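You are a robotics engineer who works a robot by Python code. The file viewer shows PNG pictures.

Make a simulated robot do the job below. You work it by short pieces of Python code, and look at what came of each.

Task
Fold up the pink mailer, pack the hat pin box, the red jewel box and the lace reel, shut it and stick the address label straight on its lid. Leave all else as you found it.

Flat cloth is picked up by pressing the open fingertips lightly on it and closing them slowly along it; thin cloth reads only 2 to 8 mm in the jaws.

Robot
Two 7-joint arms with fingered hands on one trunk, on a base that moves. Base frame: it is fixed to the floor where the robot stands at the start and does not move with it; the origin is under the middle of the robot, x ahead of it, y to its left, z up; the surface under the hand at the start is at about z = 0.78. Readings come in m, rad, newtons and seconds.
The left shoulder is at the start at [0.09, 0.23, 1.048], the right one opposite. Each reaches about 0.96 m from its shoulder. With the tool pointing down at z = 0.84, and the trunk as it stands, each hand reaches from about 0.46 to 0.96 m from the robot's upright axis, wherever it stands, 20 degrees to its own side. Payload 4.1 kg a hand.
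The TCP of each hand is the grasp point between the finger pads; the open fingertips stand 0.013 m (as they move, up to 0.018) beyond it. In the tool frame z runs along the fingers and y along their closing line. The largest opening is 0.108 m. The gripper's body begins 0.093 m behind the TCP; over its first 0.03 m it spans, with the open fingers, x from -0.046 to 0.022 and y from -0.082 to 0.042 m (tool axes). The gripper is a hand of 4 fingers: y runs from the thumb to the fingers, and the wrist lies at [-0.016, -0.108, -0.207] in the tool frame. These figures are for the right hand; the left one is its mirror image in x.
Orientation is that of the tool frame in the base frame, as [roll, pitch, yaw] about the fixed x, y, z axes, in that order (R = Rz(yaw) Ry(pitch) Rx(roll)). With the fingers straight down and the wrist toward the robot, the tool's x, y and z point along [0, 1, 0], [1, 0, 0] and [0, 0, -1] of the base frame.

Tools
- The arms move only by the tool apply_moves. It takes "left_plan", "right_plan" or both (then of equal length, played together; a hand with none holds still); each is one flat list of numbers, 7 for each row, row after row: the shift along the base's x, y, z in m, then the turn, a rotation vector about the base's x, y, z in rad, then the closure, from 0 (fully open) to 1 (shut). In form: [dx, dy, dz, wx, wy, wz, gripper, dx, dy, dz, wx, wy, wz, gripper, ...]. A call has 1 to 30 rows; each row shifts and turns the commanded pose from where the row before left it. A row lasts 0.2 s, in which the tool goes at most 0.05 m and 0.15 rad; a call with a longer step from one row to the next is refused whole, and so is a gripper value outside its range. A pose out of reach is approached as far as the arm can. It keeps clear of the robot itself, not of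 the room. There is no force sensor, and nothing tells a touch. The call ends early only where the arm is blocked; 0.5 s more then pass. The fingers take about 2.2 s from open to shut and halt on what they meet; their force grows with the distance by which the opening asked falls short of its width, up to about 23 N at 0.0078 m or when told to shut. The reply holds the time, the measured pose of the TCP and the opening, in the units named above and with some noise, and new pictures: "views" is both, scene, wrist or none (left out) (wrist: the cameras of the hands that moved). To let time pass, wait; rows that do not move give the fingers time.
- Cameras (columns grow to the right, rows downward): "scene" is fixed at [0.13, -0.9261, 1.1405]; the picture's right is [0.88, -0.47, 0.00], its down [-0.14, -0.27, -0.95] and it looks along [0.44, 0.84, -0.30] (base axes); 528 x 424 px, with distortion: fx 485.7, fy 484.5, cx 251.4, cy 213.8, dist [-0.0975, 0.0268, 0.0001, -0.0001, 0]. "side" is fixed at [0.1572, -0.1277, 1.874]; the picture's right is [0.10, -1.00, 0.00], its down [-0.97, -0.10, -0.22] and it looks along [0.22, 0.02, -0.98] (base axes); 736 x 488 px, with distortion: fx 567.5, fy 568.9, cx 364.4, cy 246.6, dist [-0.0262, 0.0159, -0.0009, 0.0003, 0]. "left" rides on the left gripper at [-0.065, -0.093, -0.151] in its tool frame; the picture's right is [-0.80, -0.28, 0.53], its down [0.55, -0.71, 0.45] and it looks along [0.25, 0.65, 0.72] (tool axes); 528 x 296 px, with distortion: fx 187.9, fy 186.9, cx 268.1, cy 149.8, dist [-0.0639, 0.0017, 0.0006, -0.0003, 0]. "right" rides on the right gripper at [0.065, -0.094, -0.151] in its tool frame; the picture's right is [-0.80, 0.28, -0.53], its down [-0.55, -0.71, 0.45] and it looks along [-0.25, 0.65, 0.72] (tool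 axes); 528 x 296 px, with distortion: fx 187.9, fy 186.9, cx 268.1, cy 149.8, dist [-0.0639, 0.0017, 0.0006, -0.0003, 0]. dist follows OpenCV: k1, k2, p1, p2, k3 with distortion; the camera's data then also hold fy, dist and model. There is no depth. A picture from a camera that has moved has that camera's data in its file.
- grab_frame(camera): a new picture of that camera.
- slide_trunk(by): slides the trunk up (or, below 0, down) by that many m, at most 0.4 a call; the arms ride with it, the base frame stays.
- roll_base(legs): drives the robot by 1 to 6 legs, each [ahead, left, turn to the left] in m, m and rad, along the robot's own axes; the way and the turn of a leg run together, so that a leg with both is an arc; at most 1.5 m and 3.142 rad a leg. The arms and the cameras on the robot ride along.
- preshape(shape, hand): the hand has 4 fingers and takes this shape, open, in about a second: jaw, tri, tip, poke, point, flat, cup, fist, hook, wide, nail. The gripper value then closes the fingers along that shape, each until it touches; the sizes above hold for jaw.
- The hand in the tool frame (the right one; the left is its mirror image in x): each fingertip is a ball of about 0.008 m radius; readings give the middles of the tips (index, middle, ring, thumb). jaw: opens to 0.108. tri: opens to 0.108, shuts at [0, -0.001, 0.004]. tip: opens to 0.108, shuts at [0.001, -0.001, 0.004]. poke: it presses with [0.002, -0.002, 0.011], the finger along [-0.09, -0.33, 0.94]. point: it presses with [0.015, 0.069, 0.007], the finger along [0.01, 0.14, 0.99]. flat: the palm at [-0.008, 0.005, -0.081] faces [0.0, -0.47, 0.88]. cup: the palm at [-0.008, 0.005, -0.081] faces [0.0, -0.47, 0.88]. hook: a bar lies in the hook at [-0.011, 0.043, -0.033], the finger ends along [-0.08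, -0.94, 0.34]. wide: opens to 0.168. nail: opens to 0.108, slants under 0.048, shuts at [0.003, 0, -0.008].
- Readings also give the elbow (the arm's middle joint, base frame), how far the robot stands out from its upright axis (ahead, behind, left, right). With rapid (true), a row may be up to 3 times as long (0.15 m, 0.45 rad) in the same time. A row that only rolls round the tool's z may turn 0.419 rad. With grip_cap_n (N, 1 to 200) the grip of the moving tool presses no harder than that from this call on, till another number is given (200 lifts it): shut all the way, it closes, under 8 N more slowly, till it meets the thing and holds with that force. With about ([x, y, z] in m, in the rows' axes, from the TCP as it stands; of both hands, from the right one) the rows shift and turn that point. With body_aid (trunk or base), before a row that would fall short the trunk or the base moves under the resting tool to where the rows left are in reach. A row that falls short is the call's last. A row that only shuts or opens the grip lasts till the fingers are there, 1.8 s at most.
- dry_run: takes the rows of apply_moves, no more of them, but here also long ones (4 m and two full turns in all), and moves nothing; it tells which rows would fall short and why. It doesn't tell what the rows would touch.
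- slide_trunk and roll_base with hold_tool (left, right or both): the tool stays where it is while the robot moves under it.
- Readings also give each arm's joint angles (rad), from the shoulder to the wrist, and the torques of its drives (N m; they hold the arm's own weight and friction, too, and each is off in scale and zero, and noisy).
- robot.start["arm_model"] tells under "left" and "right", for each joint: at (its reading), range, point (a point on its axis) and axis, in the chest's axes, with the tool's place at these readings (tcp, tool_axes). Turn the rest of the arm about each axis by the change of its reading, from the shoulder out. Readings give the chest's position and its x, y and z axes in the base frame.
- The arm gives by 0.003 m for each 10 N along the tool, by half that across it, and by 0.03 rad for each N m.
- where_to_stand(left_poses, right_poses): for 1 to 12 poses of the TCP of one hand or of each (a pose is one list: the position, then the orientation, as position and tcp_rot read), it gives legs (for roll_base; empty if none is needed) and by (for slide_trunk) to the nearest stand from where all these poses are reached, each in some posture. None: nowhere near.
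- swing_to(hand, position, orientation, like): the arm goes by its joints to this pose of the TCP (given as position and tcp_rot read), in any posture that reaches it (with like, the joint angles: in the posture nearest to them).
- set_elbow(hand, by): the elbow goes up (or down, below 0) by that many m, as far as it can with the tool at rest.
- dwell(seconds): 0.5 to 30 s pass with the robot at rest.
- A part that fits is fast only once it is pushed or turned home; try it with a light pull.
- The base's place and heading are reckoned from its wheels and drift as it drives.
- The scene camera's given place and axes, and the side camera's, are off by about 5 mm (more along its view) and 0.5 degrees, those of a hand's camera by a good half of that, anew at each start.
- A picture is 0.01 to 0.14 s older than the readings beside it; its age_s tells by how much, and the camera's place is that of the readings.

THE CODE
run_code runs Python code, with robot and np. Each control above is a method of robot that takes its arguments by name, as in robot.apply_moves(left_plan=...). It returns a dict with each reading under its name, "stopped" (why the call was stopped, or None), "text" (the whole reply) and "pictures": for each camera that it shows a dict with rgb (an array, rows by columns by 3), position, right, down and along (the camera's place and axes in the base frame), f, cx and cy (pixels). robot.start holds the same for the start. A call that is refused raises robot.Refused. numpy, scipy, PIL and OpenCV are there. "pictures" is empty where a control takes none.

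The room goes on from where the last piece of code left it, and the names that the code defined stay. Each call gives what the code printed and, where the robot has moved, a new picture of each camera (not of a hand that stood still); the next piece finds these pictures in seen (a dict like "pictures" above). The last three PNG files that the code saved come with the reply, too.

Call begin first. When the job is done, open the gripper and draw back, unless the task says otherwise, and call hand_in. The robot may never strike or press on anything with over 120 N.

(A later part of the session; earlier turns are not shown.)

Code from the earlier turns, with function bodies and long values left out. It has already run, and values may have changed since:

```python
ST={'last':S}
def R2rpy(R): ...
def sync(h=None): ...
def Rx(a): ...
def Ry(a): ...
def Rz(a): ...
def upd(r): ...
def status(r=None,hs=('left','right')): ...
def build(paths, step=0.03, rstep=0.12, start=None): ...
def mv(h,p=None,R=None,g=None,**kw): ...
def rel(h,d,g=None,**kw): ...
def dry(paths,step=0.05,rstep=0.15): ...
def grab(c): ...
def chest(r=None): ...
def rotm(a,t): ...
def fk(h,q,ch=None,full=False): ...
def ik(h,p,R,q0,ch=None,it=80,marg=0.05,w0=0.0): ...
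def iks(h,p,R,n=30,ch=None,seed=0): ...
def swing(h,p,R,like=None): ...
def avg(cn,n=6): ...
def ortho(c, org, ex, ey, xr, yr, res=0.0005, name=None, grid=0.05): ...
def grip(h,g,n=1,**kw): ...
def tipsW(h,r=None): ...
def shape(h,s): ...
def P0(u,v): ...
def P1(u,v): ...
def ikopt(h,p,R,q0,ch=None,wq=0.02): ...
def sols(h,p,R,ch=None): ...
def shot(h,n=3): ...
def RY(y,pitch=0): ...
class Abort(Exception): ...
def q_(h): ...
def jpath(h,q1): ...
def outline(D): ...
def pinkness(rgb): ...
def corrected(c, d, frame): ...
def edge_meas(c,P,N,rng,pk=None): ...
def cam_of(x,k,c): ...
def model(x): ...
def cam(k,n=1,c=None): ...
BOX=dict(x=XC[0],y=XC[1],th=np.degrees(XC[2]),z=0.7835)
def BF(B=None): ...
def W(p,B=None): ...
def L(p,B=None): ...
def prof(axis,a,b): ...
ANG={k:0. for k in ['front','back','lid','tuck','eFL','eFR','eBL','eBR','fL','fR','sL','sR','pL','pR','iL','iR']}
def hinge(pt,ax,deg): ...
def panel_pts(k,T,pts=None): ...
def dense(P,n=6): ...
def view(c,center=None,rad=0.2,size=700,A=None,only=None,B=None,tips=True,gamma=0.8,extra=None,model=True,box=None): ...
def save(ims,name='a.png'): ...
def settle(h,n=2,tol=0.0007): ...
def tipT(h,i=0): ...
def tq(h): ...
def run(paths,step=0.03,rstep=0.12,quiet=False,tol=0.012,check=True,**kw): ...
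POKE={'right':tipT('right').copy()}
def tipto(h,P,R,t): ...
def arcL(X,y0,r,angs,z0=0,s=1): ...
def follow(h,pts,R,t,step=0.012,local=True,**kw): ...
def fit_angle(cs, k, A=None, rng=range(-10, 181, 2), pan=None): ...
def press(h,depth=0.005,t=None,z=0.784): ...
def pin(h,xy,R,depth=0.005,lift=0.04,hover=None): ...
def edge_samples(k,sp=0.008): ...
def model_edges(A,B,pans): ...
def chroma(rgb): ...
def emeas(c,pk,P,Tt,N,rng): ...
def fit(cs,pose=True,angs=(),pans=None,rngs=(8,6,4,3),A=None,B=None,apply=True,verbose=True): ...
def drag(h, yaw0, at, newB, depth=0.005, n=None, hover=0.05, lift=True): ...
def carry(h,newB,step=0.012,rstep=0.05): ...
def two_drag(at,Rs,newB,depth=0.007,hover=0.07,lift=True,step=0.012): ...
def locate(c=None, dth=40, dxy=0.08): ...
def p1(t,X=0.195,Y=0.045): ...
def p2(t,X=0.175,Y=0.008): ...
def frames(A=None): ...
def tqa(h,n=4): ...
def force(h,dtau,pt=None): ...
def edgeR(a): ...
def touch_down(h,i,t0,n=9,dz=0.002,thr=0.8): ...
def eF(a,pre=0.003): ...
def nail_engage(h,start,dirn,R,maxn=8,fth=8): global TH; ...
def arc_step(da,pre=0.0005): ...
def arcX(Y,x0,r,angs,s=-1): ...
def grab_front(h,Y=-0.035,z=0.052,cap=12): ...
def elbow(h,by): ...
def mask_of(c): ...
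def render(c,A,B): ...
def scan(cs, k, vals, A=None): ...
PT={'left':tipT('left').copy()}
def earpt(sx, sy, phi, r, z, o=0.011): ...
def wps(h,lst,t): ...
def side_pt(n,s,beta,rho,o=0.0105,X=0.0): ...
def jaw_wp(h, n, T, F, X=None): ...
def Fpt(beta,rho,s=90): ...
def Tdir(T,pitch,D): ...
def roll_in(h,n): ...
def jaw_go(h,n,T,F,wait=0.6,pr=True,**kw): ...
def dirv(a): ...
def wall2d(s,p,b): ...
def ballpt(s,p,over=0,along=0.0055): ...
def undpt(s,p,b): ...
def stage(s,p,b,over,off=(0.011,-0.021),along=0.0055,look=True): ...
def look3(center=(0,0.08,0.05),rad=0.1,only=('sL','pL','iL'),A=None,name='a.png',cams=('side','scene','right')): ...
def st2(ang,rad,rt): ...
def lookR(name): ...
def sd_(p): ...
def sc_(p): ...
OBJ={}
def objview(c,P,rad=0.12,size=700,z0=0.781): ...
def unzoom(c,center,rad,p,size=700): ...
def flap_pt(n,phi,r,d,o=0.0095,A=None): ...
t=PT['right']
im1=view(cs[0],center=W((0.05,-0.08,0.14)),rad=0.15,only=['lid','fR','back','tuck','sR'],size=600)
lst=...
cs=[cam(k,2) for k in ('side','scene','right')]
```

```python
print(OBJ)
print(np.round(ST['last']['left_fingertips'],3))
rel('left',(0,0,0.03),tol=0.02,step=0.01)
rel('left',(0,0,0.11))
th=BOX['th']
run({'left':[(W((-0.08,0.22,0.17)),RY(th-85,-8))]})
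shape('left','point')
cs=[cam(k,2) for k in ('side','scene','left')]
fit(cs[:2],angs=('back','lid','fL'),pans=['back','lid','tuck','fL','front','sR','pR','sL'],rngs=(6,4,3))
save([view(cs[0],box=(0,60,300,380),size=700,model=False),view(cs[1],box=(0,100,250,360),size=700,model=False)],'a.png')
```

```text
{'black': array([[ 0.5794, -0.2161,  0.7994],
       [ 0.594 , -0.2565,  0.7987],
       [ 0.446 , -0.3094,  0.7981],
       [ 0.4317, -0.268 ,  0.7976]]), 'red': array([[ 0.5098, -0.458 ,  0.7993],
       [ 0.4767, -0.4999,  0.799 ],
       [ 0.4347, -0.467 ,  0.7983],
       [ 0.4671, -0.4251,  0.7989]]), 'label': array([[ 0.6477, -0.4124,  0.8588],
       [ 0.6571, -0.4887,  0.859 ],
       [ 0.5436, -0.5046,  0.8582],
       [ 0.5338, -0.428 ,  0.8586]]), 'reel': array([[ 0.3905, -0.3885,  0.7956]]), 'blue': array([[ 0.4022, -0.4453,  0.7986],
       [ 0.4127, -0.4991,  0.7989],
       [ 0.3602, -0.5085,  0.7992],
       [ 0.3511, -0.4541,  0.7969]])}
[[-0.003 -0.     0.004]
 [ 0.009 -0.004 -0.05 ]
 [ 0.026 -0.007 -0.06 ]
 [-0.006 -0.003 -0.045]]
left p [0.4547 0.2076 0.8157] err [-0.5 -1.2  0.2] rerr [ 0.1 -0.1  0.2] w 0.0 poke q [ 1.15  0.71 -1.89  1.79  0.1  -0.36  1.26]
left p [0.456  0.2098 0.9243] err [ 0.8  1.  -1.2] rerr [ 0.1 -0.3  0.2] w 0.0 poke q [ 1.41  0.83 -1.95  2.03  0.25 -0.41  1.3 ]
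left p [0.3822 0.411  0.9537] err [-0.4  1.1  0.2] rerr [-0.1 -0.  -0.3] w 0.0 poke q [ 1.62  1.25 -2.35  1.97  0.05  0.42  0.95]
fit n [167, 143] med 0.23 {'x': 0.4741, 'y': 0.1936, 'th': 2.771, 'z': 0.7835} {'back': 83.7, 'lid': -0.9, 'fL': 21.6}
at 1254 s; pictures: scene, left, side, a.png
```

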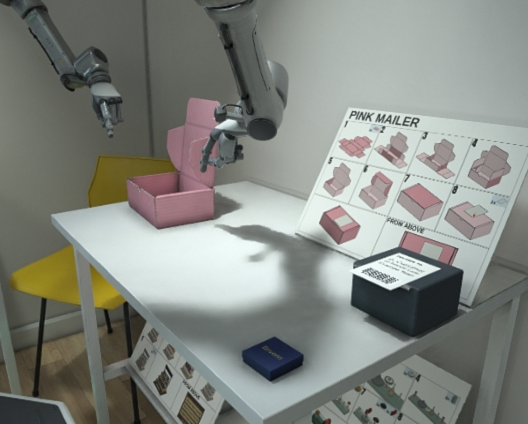

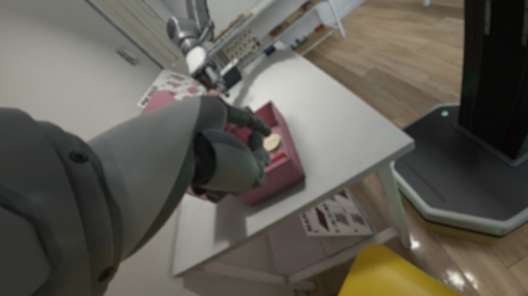

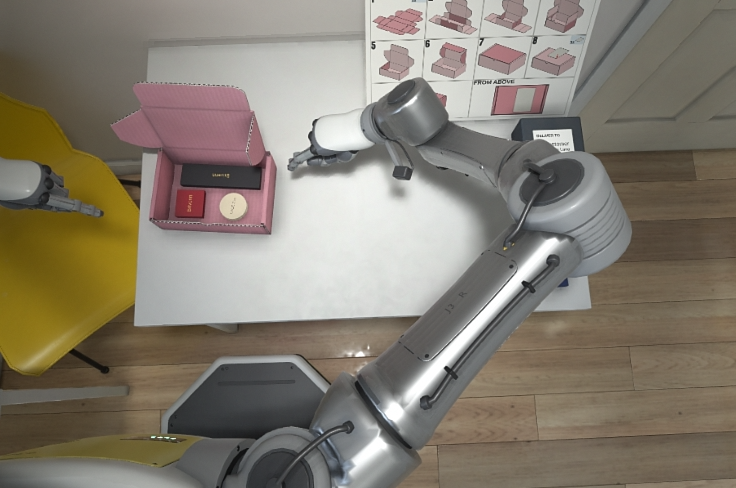

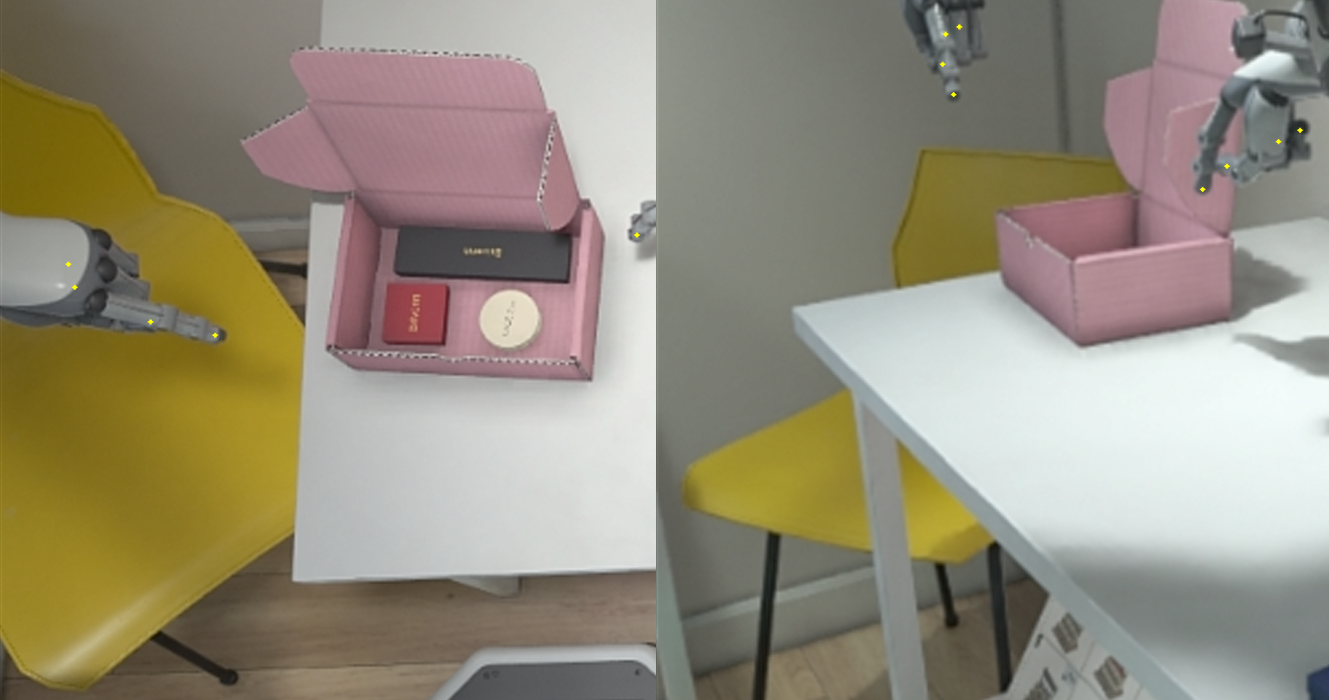

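```python
th=BOX['th']
run({'right':[(W((-0.05,-0.22,0.15)),RY(th+85,-6))]})
shape('right','poke')
R=RY(th+58,-6); t=POKE['right']
run({'right':[(tipto('right',W((-0.055,-0.1,0.13)),RY(th+70,-6),t),RY(th+70,-6)),(tipto('right',W((-0.045,0.0,0.12)),R,t),R),(tipto('right',W((-0.019,0.0115,0.07)),R,t),R)]})
cs=[cam(k,2) for k in ('side','scene','right')]
fit(cs[:2],angs=('back','lid','fL'),pans=['back','lid','tuck','fL','front','sR','pR','sL'],rngs=(6,4,3))
save([view(c,center=W((0.0,0.0,0.08)),rad=0.17,only=['lid','fR','back','tuck','sR'],size=600,extra=W([(-0.019,0.0115,0)])) for c in cs],'a.png')
```

```text
right p [ 0.435  -0.0289  0.9324] err [ 0.2 -0.3 -1.1] rerr [-0.2  0.1 -0.3] w 0.1035 point q [ 1.45  1.34 -2.19  1.97 -0.17  0.31  1.2 ]
right p [0.4553 0.2005 0.8559] err [-1.2 -0.8 -0.5] rerr [-0.2  0.1 -0.3] w 0.0 poke q [ 1.29  0.76 -1.99  1.93  0.   -0.52  1.58]
fit n [146, 140] med 0.22 {'x': 0.4738, 'y': 0.1935, 'th': 2.7521, 'z': 0.7835} {'back': 83.2, 'lid': -0.3, 'fL': 21.4}
at 1261 s; pictures: scene, right, side, a.png
```

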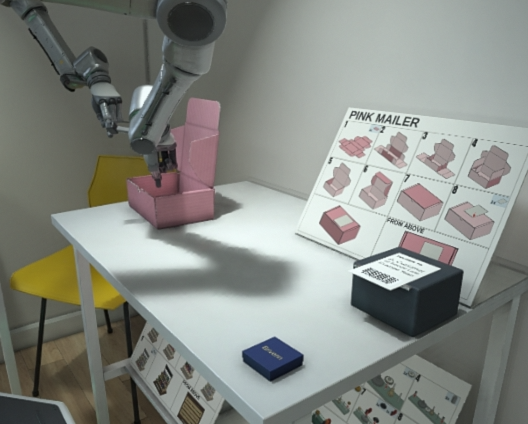

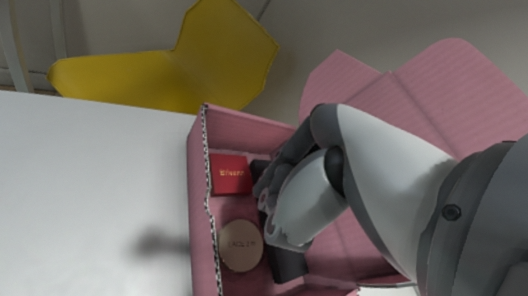

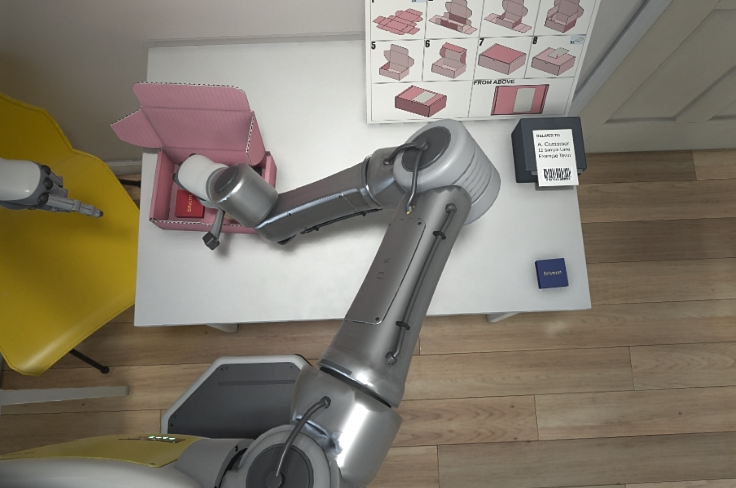

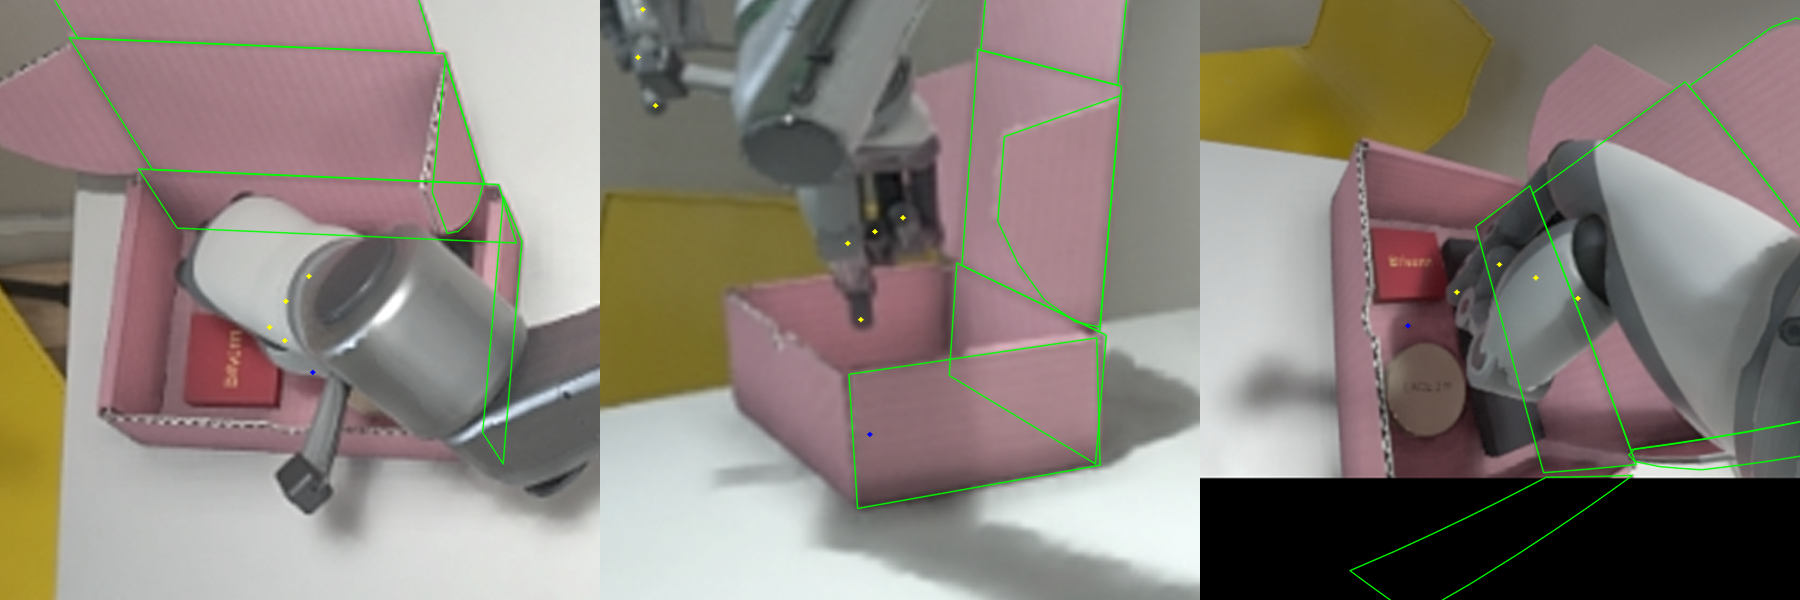

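```python
R=RY(BOX['th']+58,-6)
pin('right',(-0.019,0.0105),R,depth=0.008,lift=0.0,hover=0.03)
t=PT['left']
A0={'lid':0,'back':84}
print(flap_pt('L',21,0.048,0.05,A=A0),flap_pt('L',0,0.048,0.05,A=A0))
path=wps('left',[((-0.03,0.2,0.14),-90,-8),((0.1,0.2,0.13),-90,-8),((0.095,0.148,0.122),-90,-8)],t)
run({'left':path})
cs=[cam(k,2) for k in ('side','scene','left')]
fit(cs[:2],angs=('back','lid','fL'),pans=['back','lid','tuck','fL','front','sR','pR','sL'],rngs=(6,4,3))
save([view(c,center=W((0.05,0.08,0.12)),rad=0.15,only=['lid','fL','back','tuck','sL'],size=600) for c in cs],'a.png')
```

```text
pin right tip local [-0.0167  0.0095  0.0083] bend [-0.6 -2.4 -0.9] zerr 8.1
[0.0739 0.1452 0.1232] [0.0916 0.145  0.1213]
left p [0.5764 0.4124 0.8926] err [ 2.6 -1.8 -3.4] rerr [-0.2 -0.1 -0.1] w 0.0 point q [ 1.4   0.77 -2.17  1.02  0.08  0.94  1.05]
fit n [153, 120] med 0.29 {'x': 0.4696, 'y': 0.1871, 'th': 2.7869, 'z': 0.7835} {'back': 84.1, 'lid': -1.2, 'fL': 20.3}
at 1268 s; pictures: scene, right, left, side, a.png
```

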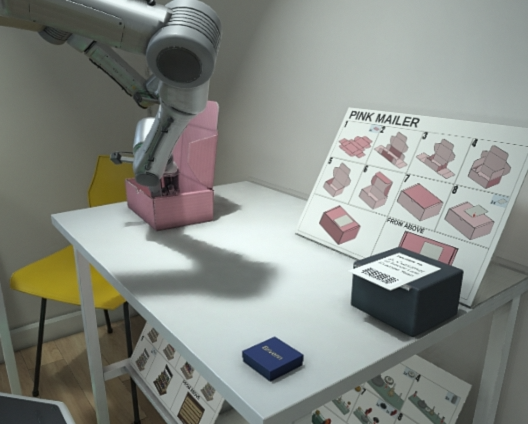

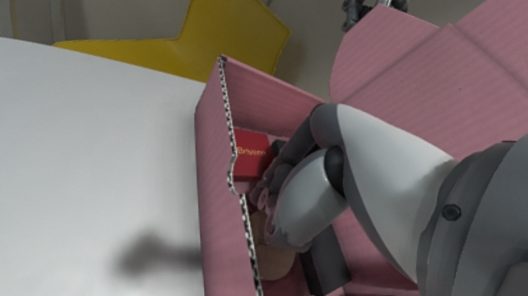

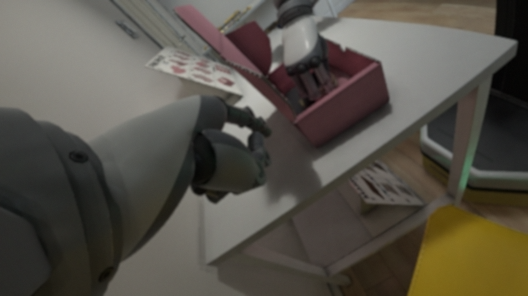

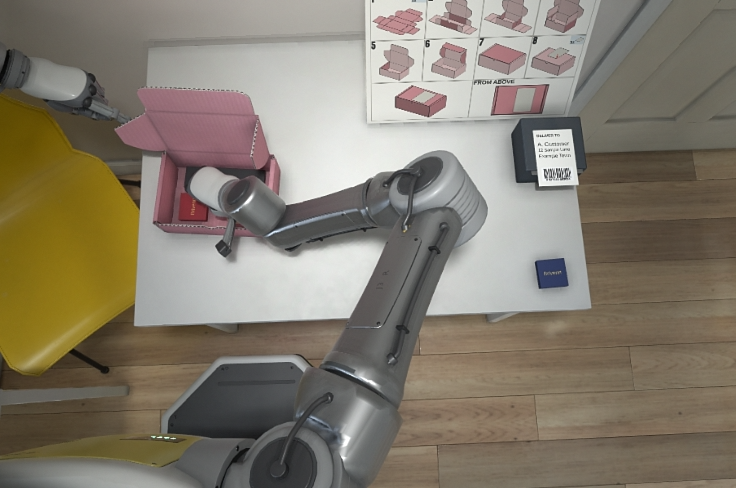

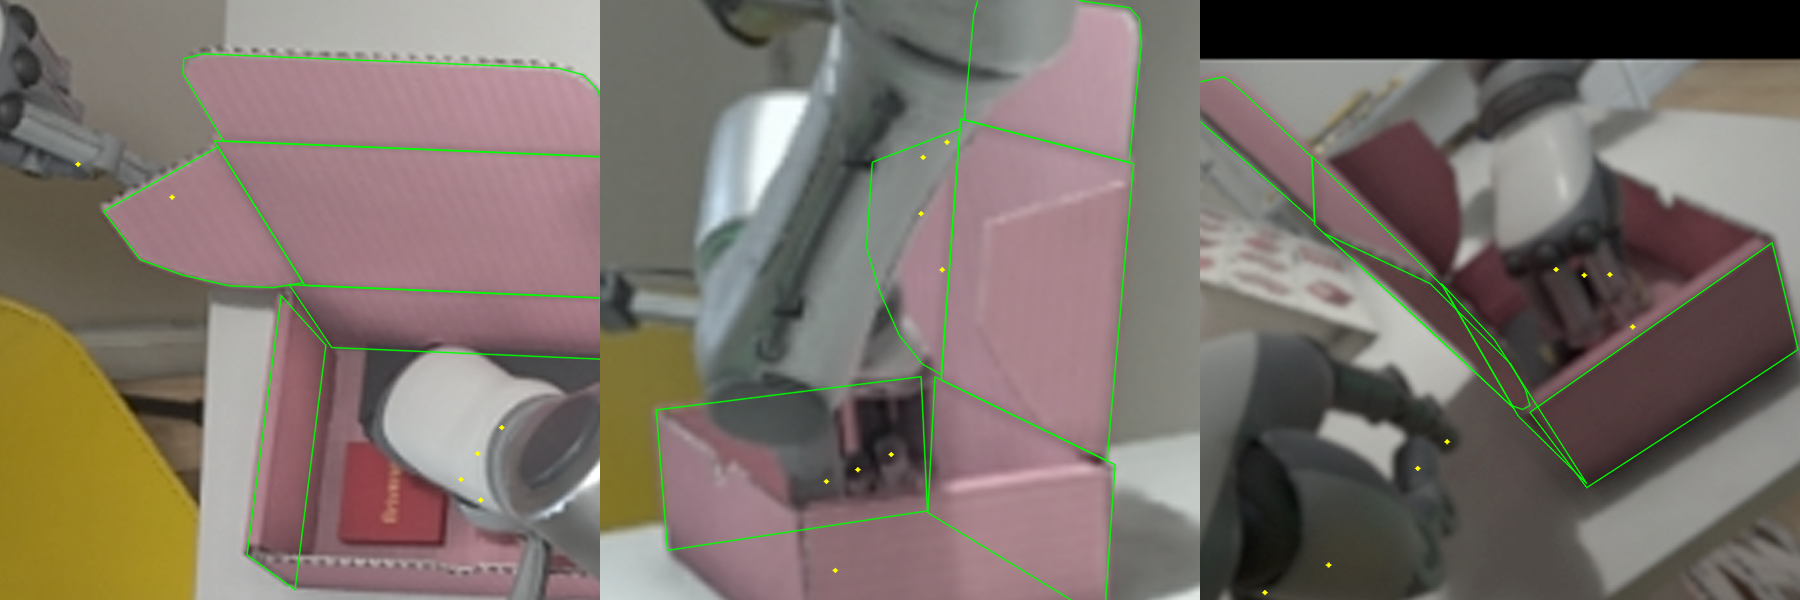

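```python
t=PT['left']
lst=[(flap_pt('L',ph,0.047,d,A={'lid':l,'back':b}),-90,-8) for ph,l,b,d in [(12,0,84,0.05),(21,2,86,0.05),(28,8,89,0.05),(42,10,90,0.05),(55,10,90,0.05),(68,10,90,0.05)]]
print(np.round([l[0] for l in lst],3))
run({'left':wps('left',lst,t)},step=0.008)
cs=[cam(k,2) for k in ('side','scene','left')]
fit(cs[:2],angs=('back','lid'),A={'lid':10,'back':89},pans=['back','lid','tuck','front','sR','pR','sL'],rngs=(8,6,4,3))
fit(cs[:1],pose=False,angs=('fL',),A={'fL':65},pans=['fL'],rngs=(4,3,2))
save([view(c,center=W((0.05,0.08,0.12)),rad=0.15,only=['lid','fL','back','tuck','sL'],size=600) for c in cs],'a.png')
print(L(tipsW('left')[0]))
```

```text
[[0.082 0.145 0.122]
 [0.068 0.144 0.123]
 [0.051 0.143 0.121]
 [0.037 0.138 0.118]
 [0.028 0.132 0.117]
 [0.021 0.123 0.115]]
left p [0.4994 0.3785 0.8875] err [ 2.5 -1.3 -1.8] rerr [-0.1  0.1  0. ] w 0.1035 point q [ 1.41  0.92 -2.13  1.44 -0.02  0.66  1.07]
fit n [127, 119] med 0.28 {'x': 0.468, 'y': 0.185, 'th': 2.5087, 'z': 0.7835} {'back': 88.9, 'lid': 9.0}
fit n [12] med 0.23 {'x': 0.468, 'y': 0.185, 'th': 2.5087, 'z': 0.7835} {'fL': 67.3}
[0.025  0.1245 0.1139]
at 1271 s; pictures: scene, left, side, a.png
```

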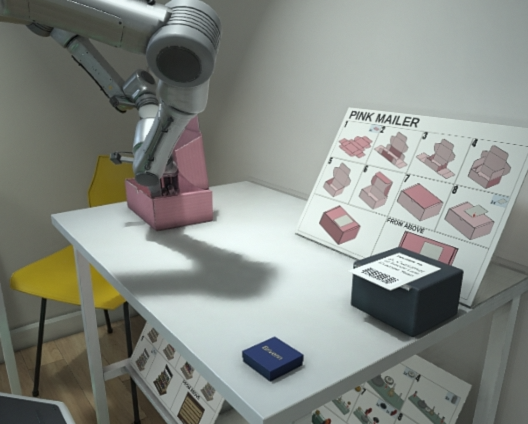

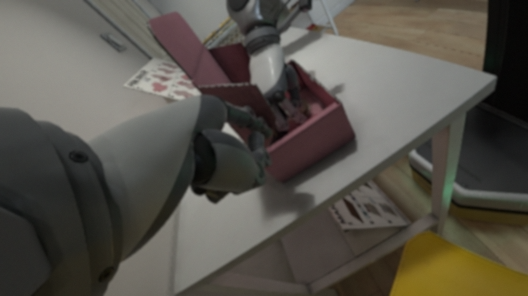

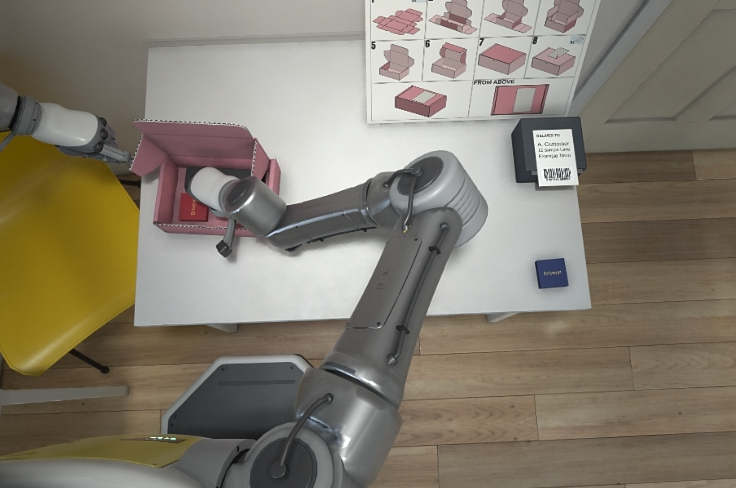

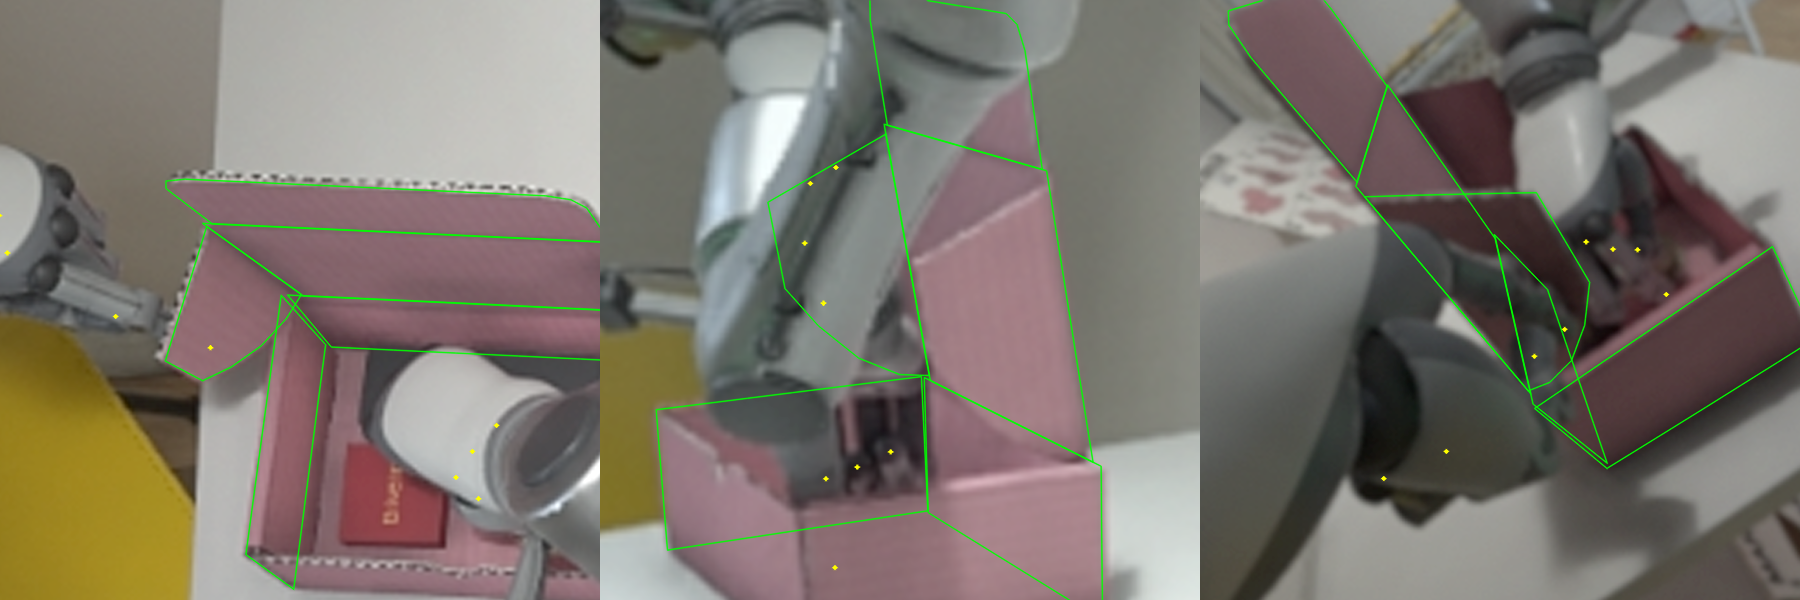

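```python
t=PT['left']
lst=[(flap_pt('L',ph,0.047,d,A={'lid':l,'back':b}),-y,-8) for ph,l,b,d,y in [(78,9,89,0.052,88),(90,7,88,0.055,84),(102,5,87,0.055,78),(112,2,86,0.055,72),(120,-2,86,0.055,68)]]
run({'left':wps('left',lst,t)},step=0.008)
cs=[cam(k,2) for k in ('side','scene','left','right')]
fit(cs[:2],angs=('back','lid'),A={'lid':-1,'back':85},pans=['back','lid','tuck','front','sR','pR','sL'],rngs=(8,6,4,3))
fit(cs[:1],pose=False,angs=('fL',),A={'fL':118},pans=['fL'],rngs=(3,2,2))
save([view(c,center=W((0.04,0.06,0.12)),rad=0.13,only=['lid','fL','back','tuck','sL'],size=600) for c in (cs[0],cs[2],cs[3])],'a.png')
print(L(tipsW('left')[0]))
```

```text
left p [0.485  0.334  0.9054] err [-0.3 -2.1 -0.9] rerr [-0.  -0.1 -0.3] w 0.0 point q [ 1.4   1.   -2.05  1.77  0.04  0.15  1.27]
fit n [152, 116] med 0.26 {'x': 0.4681, 'y': 0.1843, 'th': 2.5862, 'z': 0.7835} {'back': 83.4, 'lid': -1.0}
fit n [8] med 0.09 {'x': 0.4681, 'y': 0.1843, 'th': 2.5862, 'z': 0.7835} {'fL': 122.2}
[0.0348 0.0798 0.1325]
at 1273 s; pictures: scene, left, side, a.png
```

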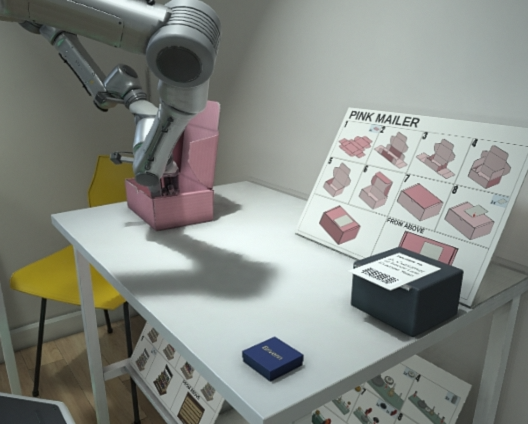

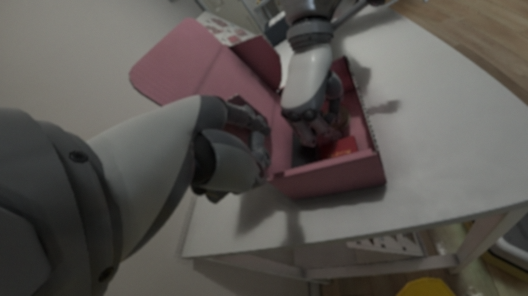

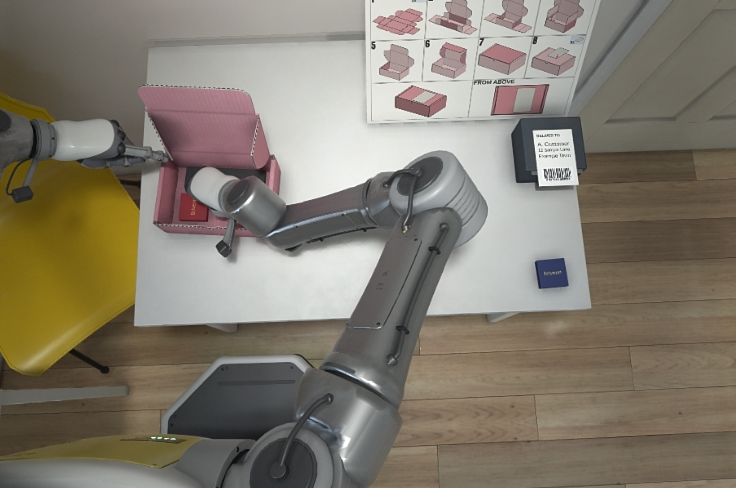

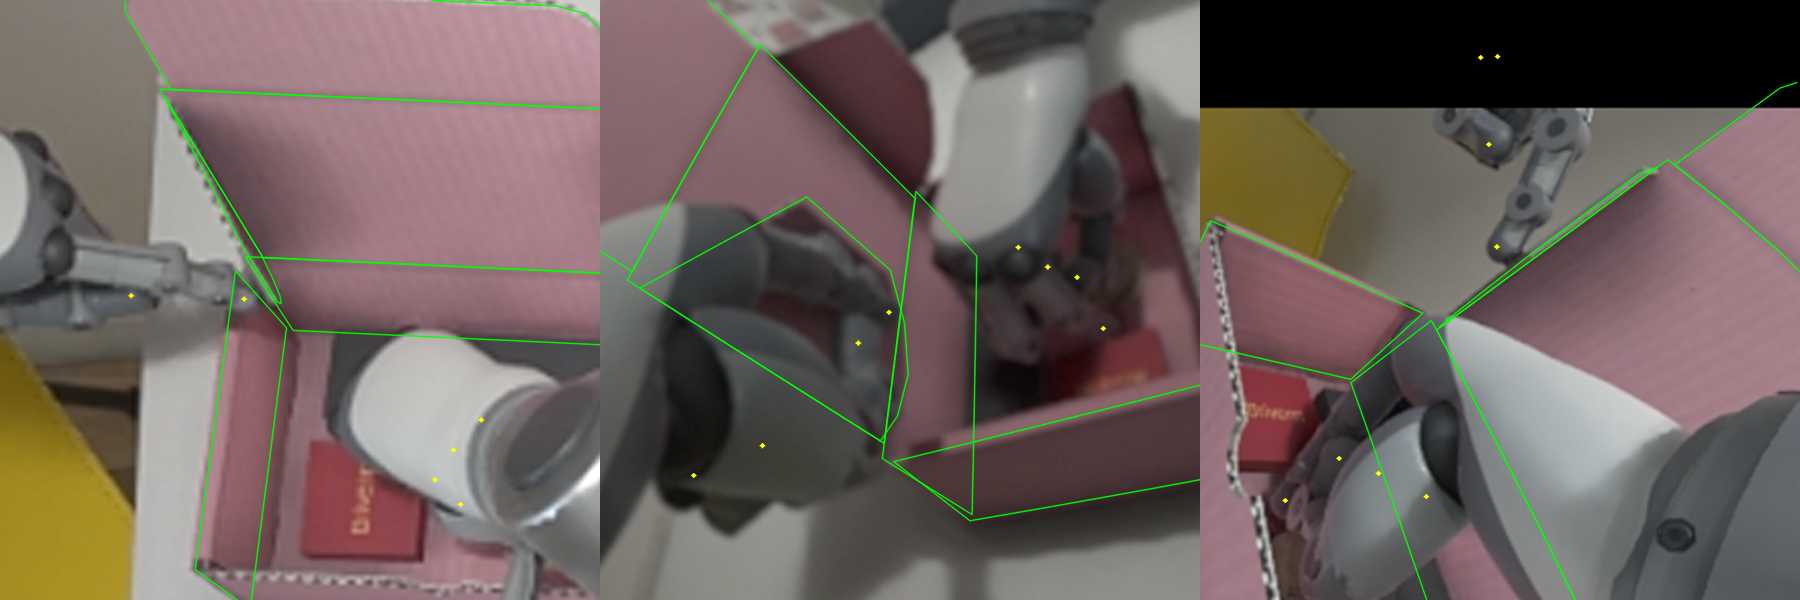

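```python
t=PT['left']
lst=[(flap_pt('L',ph,0.047,d,A={'lid':l,'back':b}),-y,-8) for ph,l,b,d,y in [(130,-3,84,0.055,64),(138,-4,83.5,0.055,60),(144,-8,83.5,0.055,55)]]
run({'left':wps('left',lst,t)},step=0.008)
cs=[cam(k,2) for k in ('side','scene','right')]
fit(cs[:2],angs=('back','lid'),A={'lid':-9,'back':83.5},pans=['back','lid','tuck','front','sR','pR','sL'],rngs=(8,6,4,3))
fit(cs[:1],pose=False,angs=('fL',),A={'fL':140},pans=['fL'],rngs=(3,2,2))
im1=view(cs[0],center=W((0.05,0.08,0.14)),rad=0.12,only=['lid','fL','back','tuck','sL'],size=600)
lst=[(flap_pt('L',ph,0.047,d,A={'lid':l,'back':b}),-y,-8) for ph,l,b,d,y in [(138,-4,84,0.055,60),(125,-2,85,0.055,66),(110,0,85,0.055,72),(95,0,85,0.055,80),(80,0,85,0.055,85)]]+[((0.025,0.16,0.135),-90,-8)]
run({'left':wps('left',lst,t)},step=0.012)
cs=[cam(k,2) for k in ('side','scene','right')]
fit(cs[:2],angs=('back','lid'),A={'lid':-1,'back':84},pans=['back','lid','tuck','front','sR','pR','sL'],rngs=(8,6,4,3))
fit(cs[:1],pose=False,angs=('fL',),A={'fL':95},pans=['fL'],rngs=(4,3,2))
save([im1]+[view(c,center=W((0.05,0.08,0.14)),rad=0.12,only=['lid','fL','back','tuck','sL'],size=600) for c in (cs[0],cs[2])],'a.png')
```

```text
left p [0.4931 0.3121 0.9071] err [-0.1 -2.3 -1.5] rerr [-0.2 -0.2 -0.3] w 0.1037 point q [ 1.36  0.99 -1.98  1.87  0.08 -0.14  1.38]
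fit n [148, 126] med 0.22 {'x': 0.4688, 'y': 0.1844, 'th': 2.38, 'z': 0.7835} {'back': 84.1, 'lid': -10.7}
fit n [12] med 0.14 {'x': 0.4688, 'y': 0.1844, 'th': 2.38, 'z': 0.7835} {'fL': 140.0}
left p [0.5009 0.4115 0.9083] err [ 1.2 -2.  -0.7] rerr [-0.2  0.1 -0.1] w 0.0001 point q [ 1.44  0.98 -2.15  1.41 -0.02  0.74  1.06]
fit n [137, 118] med 0.27 {'x': 0.4688, 'y': 0.1844, 'th': 2.2478, 'z': 0.7835} {'back': 83.7, 'lid': -1.1}
fit n [12] med 0.13 {'x': 0.4688, 'y': 0.1844, 'th': 2.2478, 'z': 0.7835} {'fL': 96.4}
at 1278 s; pictures: scene, left, side, a.png
```

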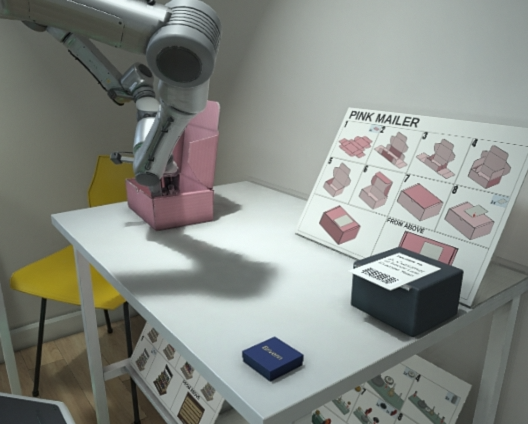

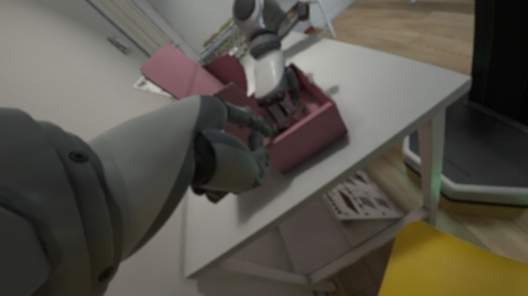

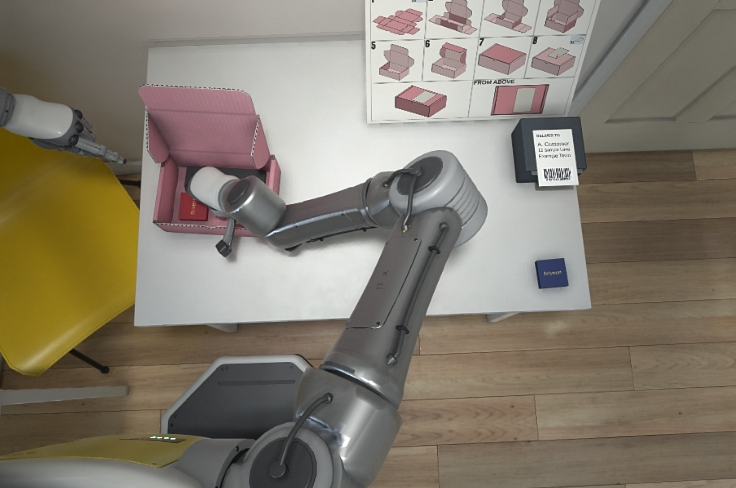

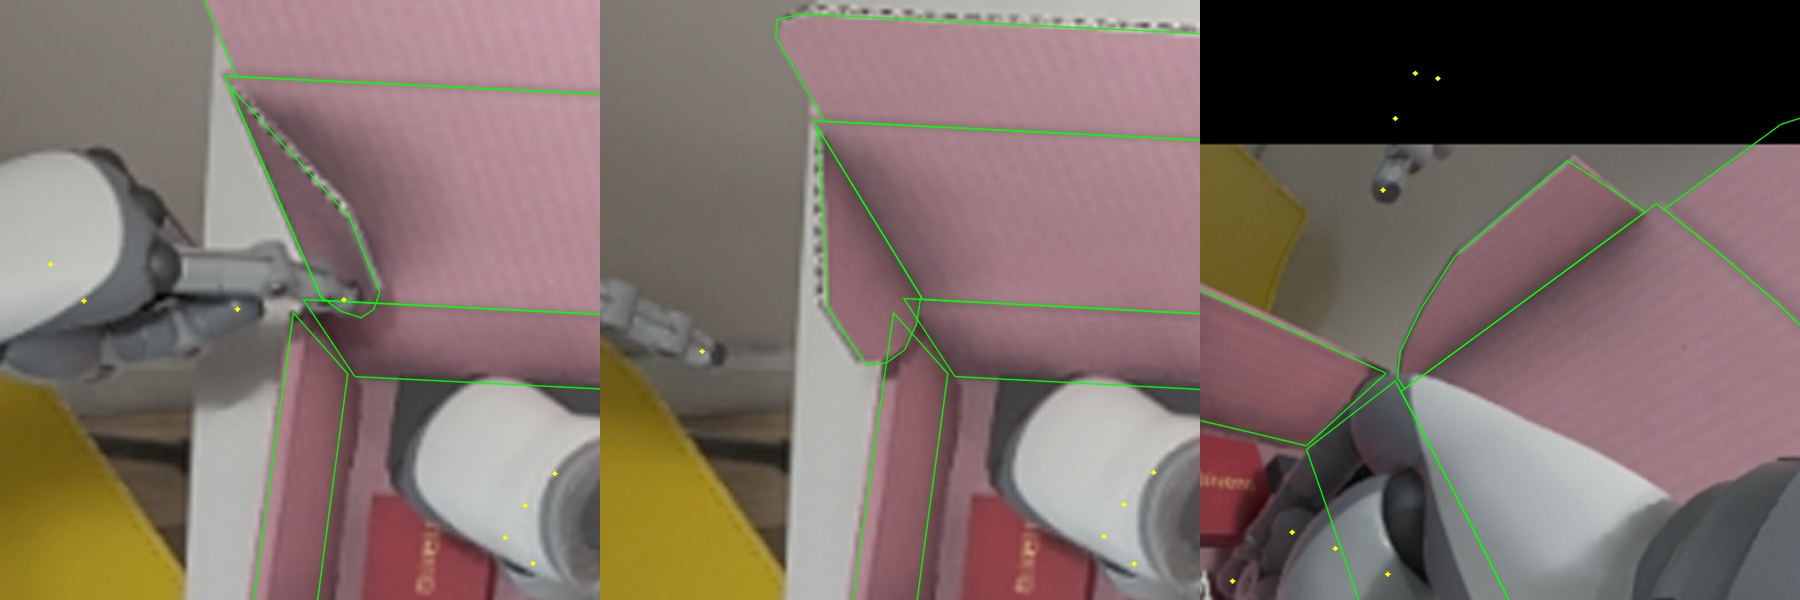

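```python
rel('right',(0,0,0.03),tol=0.02,step=0.006)
rel('right',(0,0,0.10))
th=BOX['th']
run({'right':[(W((-0.07,-0.05,0.2)),RY(th+58,-6))],'left':[(W((0.02,0.30,0.16)),RY(th-90,-8))]})
cs=[cam(k,2) for k in ('side','scene','right')]
fit(cs[:2],angs=('back','lid'),pans=['back','lid','tuck','front','sR','pR','sL'],rngs=(8,6,4,3))
save([view(c,center=W((0.03,0.0,0.12)),rad=0.2,size=600,only=['lid','fL','fR','back','tuck','sL','sR','front']) for c in cs],'a.png')
for p,pt in [((0.098,0,0.265),-5),((0.01,0,0.258),-25),((0.0,0,0.2),-60),((-0.02,0,0.115),-15)]:
    print(p,pt)
    for s in sols('right',W(p),RY(th,pt))[:4]: print('   ',s)
print(robot.start['arm_model']['right'] if False else [j['range'] for j in robot.start['arm_model']['right']['joints']] if 'joints' in robot.start['arm_model']['right'] else list(robot.start['arm_model']['right']))
```

```text
right p [0.4571 0.2    0.8166] err [ 0.8 -0.3  0.7] rerr [ 0.3 -0.1  0.3] w 0.0 poke q [ 1.2   0.74 -1.96  1.84 -0.07 -0.48  1.57]
right p [0.4578 0.201  0.9173] err [1.5 0.7 1.4] rerr [ 0.2 -0.1  0.3] w 0.0 poke q [ 1.46  0.84 -2.01  2.07  0.12 -0.52  1.57]
right p [0.4    0.1337 0.9851] err [-0.8  2.   1.6] rerr [ 0.4 -0.2  0.4] w 0.0 poke q [ 1.56  1.09 -2.08  2.4   0.1  -0.59  1.55]
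left p [0.4777 0.4842 0.9418] err [ 0.7 -0.7 -1.7] rerr [-0.2  0.2 -0.5] w 0.0001 point q [ 1.49  1.14 -2.18  1.44 -0.08  0.88  1.04]
fit n [123, 135] med 0.26 {'x': 0.4688, 'y': 0.1847, 'th': 2.1902, 'z': 0.7835} {'back': 83.2, 'lid': -0.3}
(0.098, 0, 0.265) -5
    (0.69, array([ 1.64,  0.74, -1.5 ,  1.73, -2.17,  1.3 , -1.56]), array([ 0.41, -0.15,  1.35]))
    (0.47, array([ 1.48,  0.75, -1.55,  2.05,  0.75, -1.44,  1.84]), array([ 0.41, -0.17,  1.3 ]))
    (0.47, array([ 1.46,  0.75, -1.52,  2.05,  0.74, -1.46,  1.83]), array([ 0.41, -0.17,  1.29]))
    (0.46, array([ 1.53,  0.76, -1.61,  2.05,  0.77, -1.4 ,  1.88]), array([ 0.41, -0.17,  1.31]))
(0.01, 0, 0.258) -25
    (0.39, array([ 2.09,  0.41, -2.06,  2.13, -2.37,  1.42, -0.63]), array([0.37, 0.01, 1.47]))
    (0.31, array([ 0.4 , -0.06, -0.73,  2.13, -0.62, -1.69,  0.67]), array([ 0.18, -0.01,  0.92]))
    (0.31, array([ 0.4 , -0.06, -0.73,  2.13, -0.62, -1.69,  0.67]), array([ 0.18, -0.01,  0.92]))
    (0.31, array([ 0.4 , -0.06, -0.73,  2.13, -0.62, -1.69,  0.67]), array([ 0.18, -0.01,  0.92]))
(0.0, 0, 0.2) -60
    (0.64, array([ 0.26,  0.29, -1.05,  1.88, -1.28, -1.26,  1.45]), array([ 0.15, -0.15,  0.91]))
    (0.64, array([ 0.21,  0.26, -1.  ,  1.87, -1.32, -1.19,  1.43]), array([ 0.13, -0.14,  0.9 ]))
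    (0.64, array([ 0.21,  0.26, -1.01,  1.87, -1.31, -1.2 ,  1.43]), array([ 0.13, -0.14,  0.9 ]))
    (0.64, array([ 0.23,  0.27, -1.02,  1.87, -1.31, -1.22,  1.44]), array([ 0.14, -0.14,  0.9 ]))
(-0.02, 0, 0.115) -15
    (0.45, array([ 0.22,  0.07, -0.84,  2.01, -0.54, -1.56,  0.89]), array([ 0.13, -0.07,  0.9 ]))
    (0.45, array([ 0.22,  0.07, -0.84,  2.01, -0.54, -1.56,  0.89]), array([ 0.13, -0.07,  0.9 ]))
    (0.45, array([ 0.22,  0.07, -0.84,  2.01, -0.54, -1.56,  0.89]), array([ 0.13, -0.07,  0.9 ]))
    (0.45, array([ 0.22,  0.07, -0.84,  2.01, -0.54, -1.56,  0.89]), array([ 0.13, -0.07,  0.9 ]))
['at', 'range', 'point', 'axis', 'slides', 'tcp', 'tool_axes']
at 1282 s; pictures: scene, right, left, side, a.png
```

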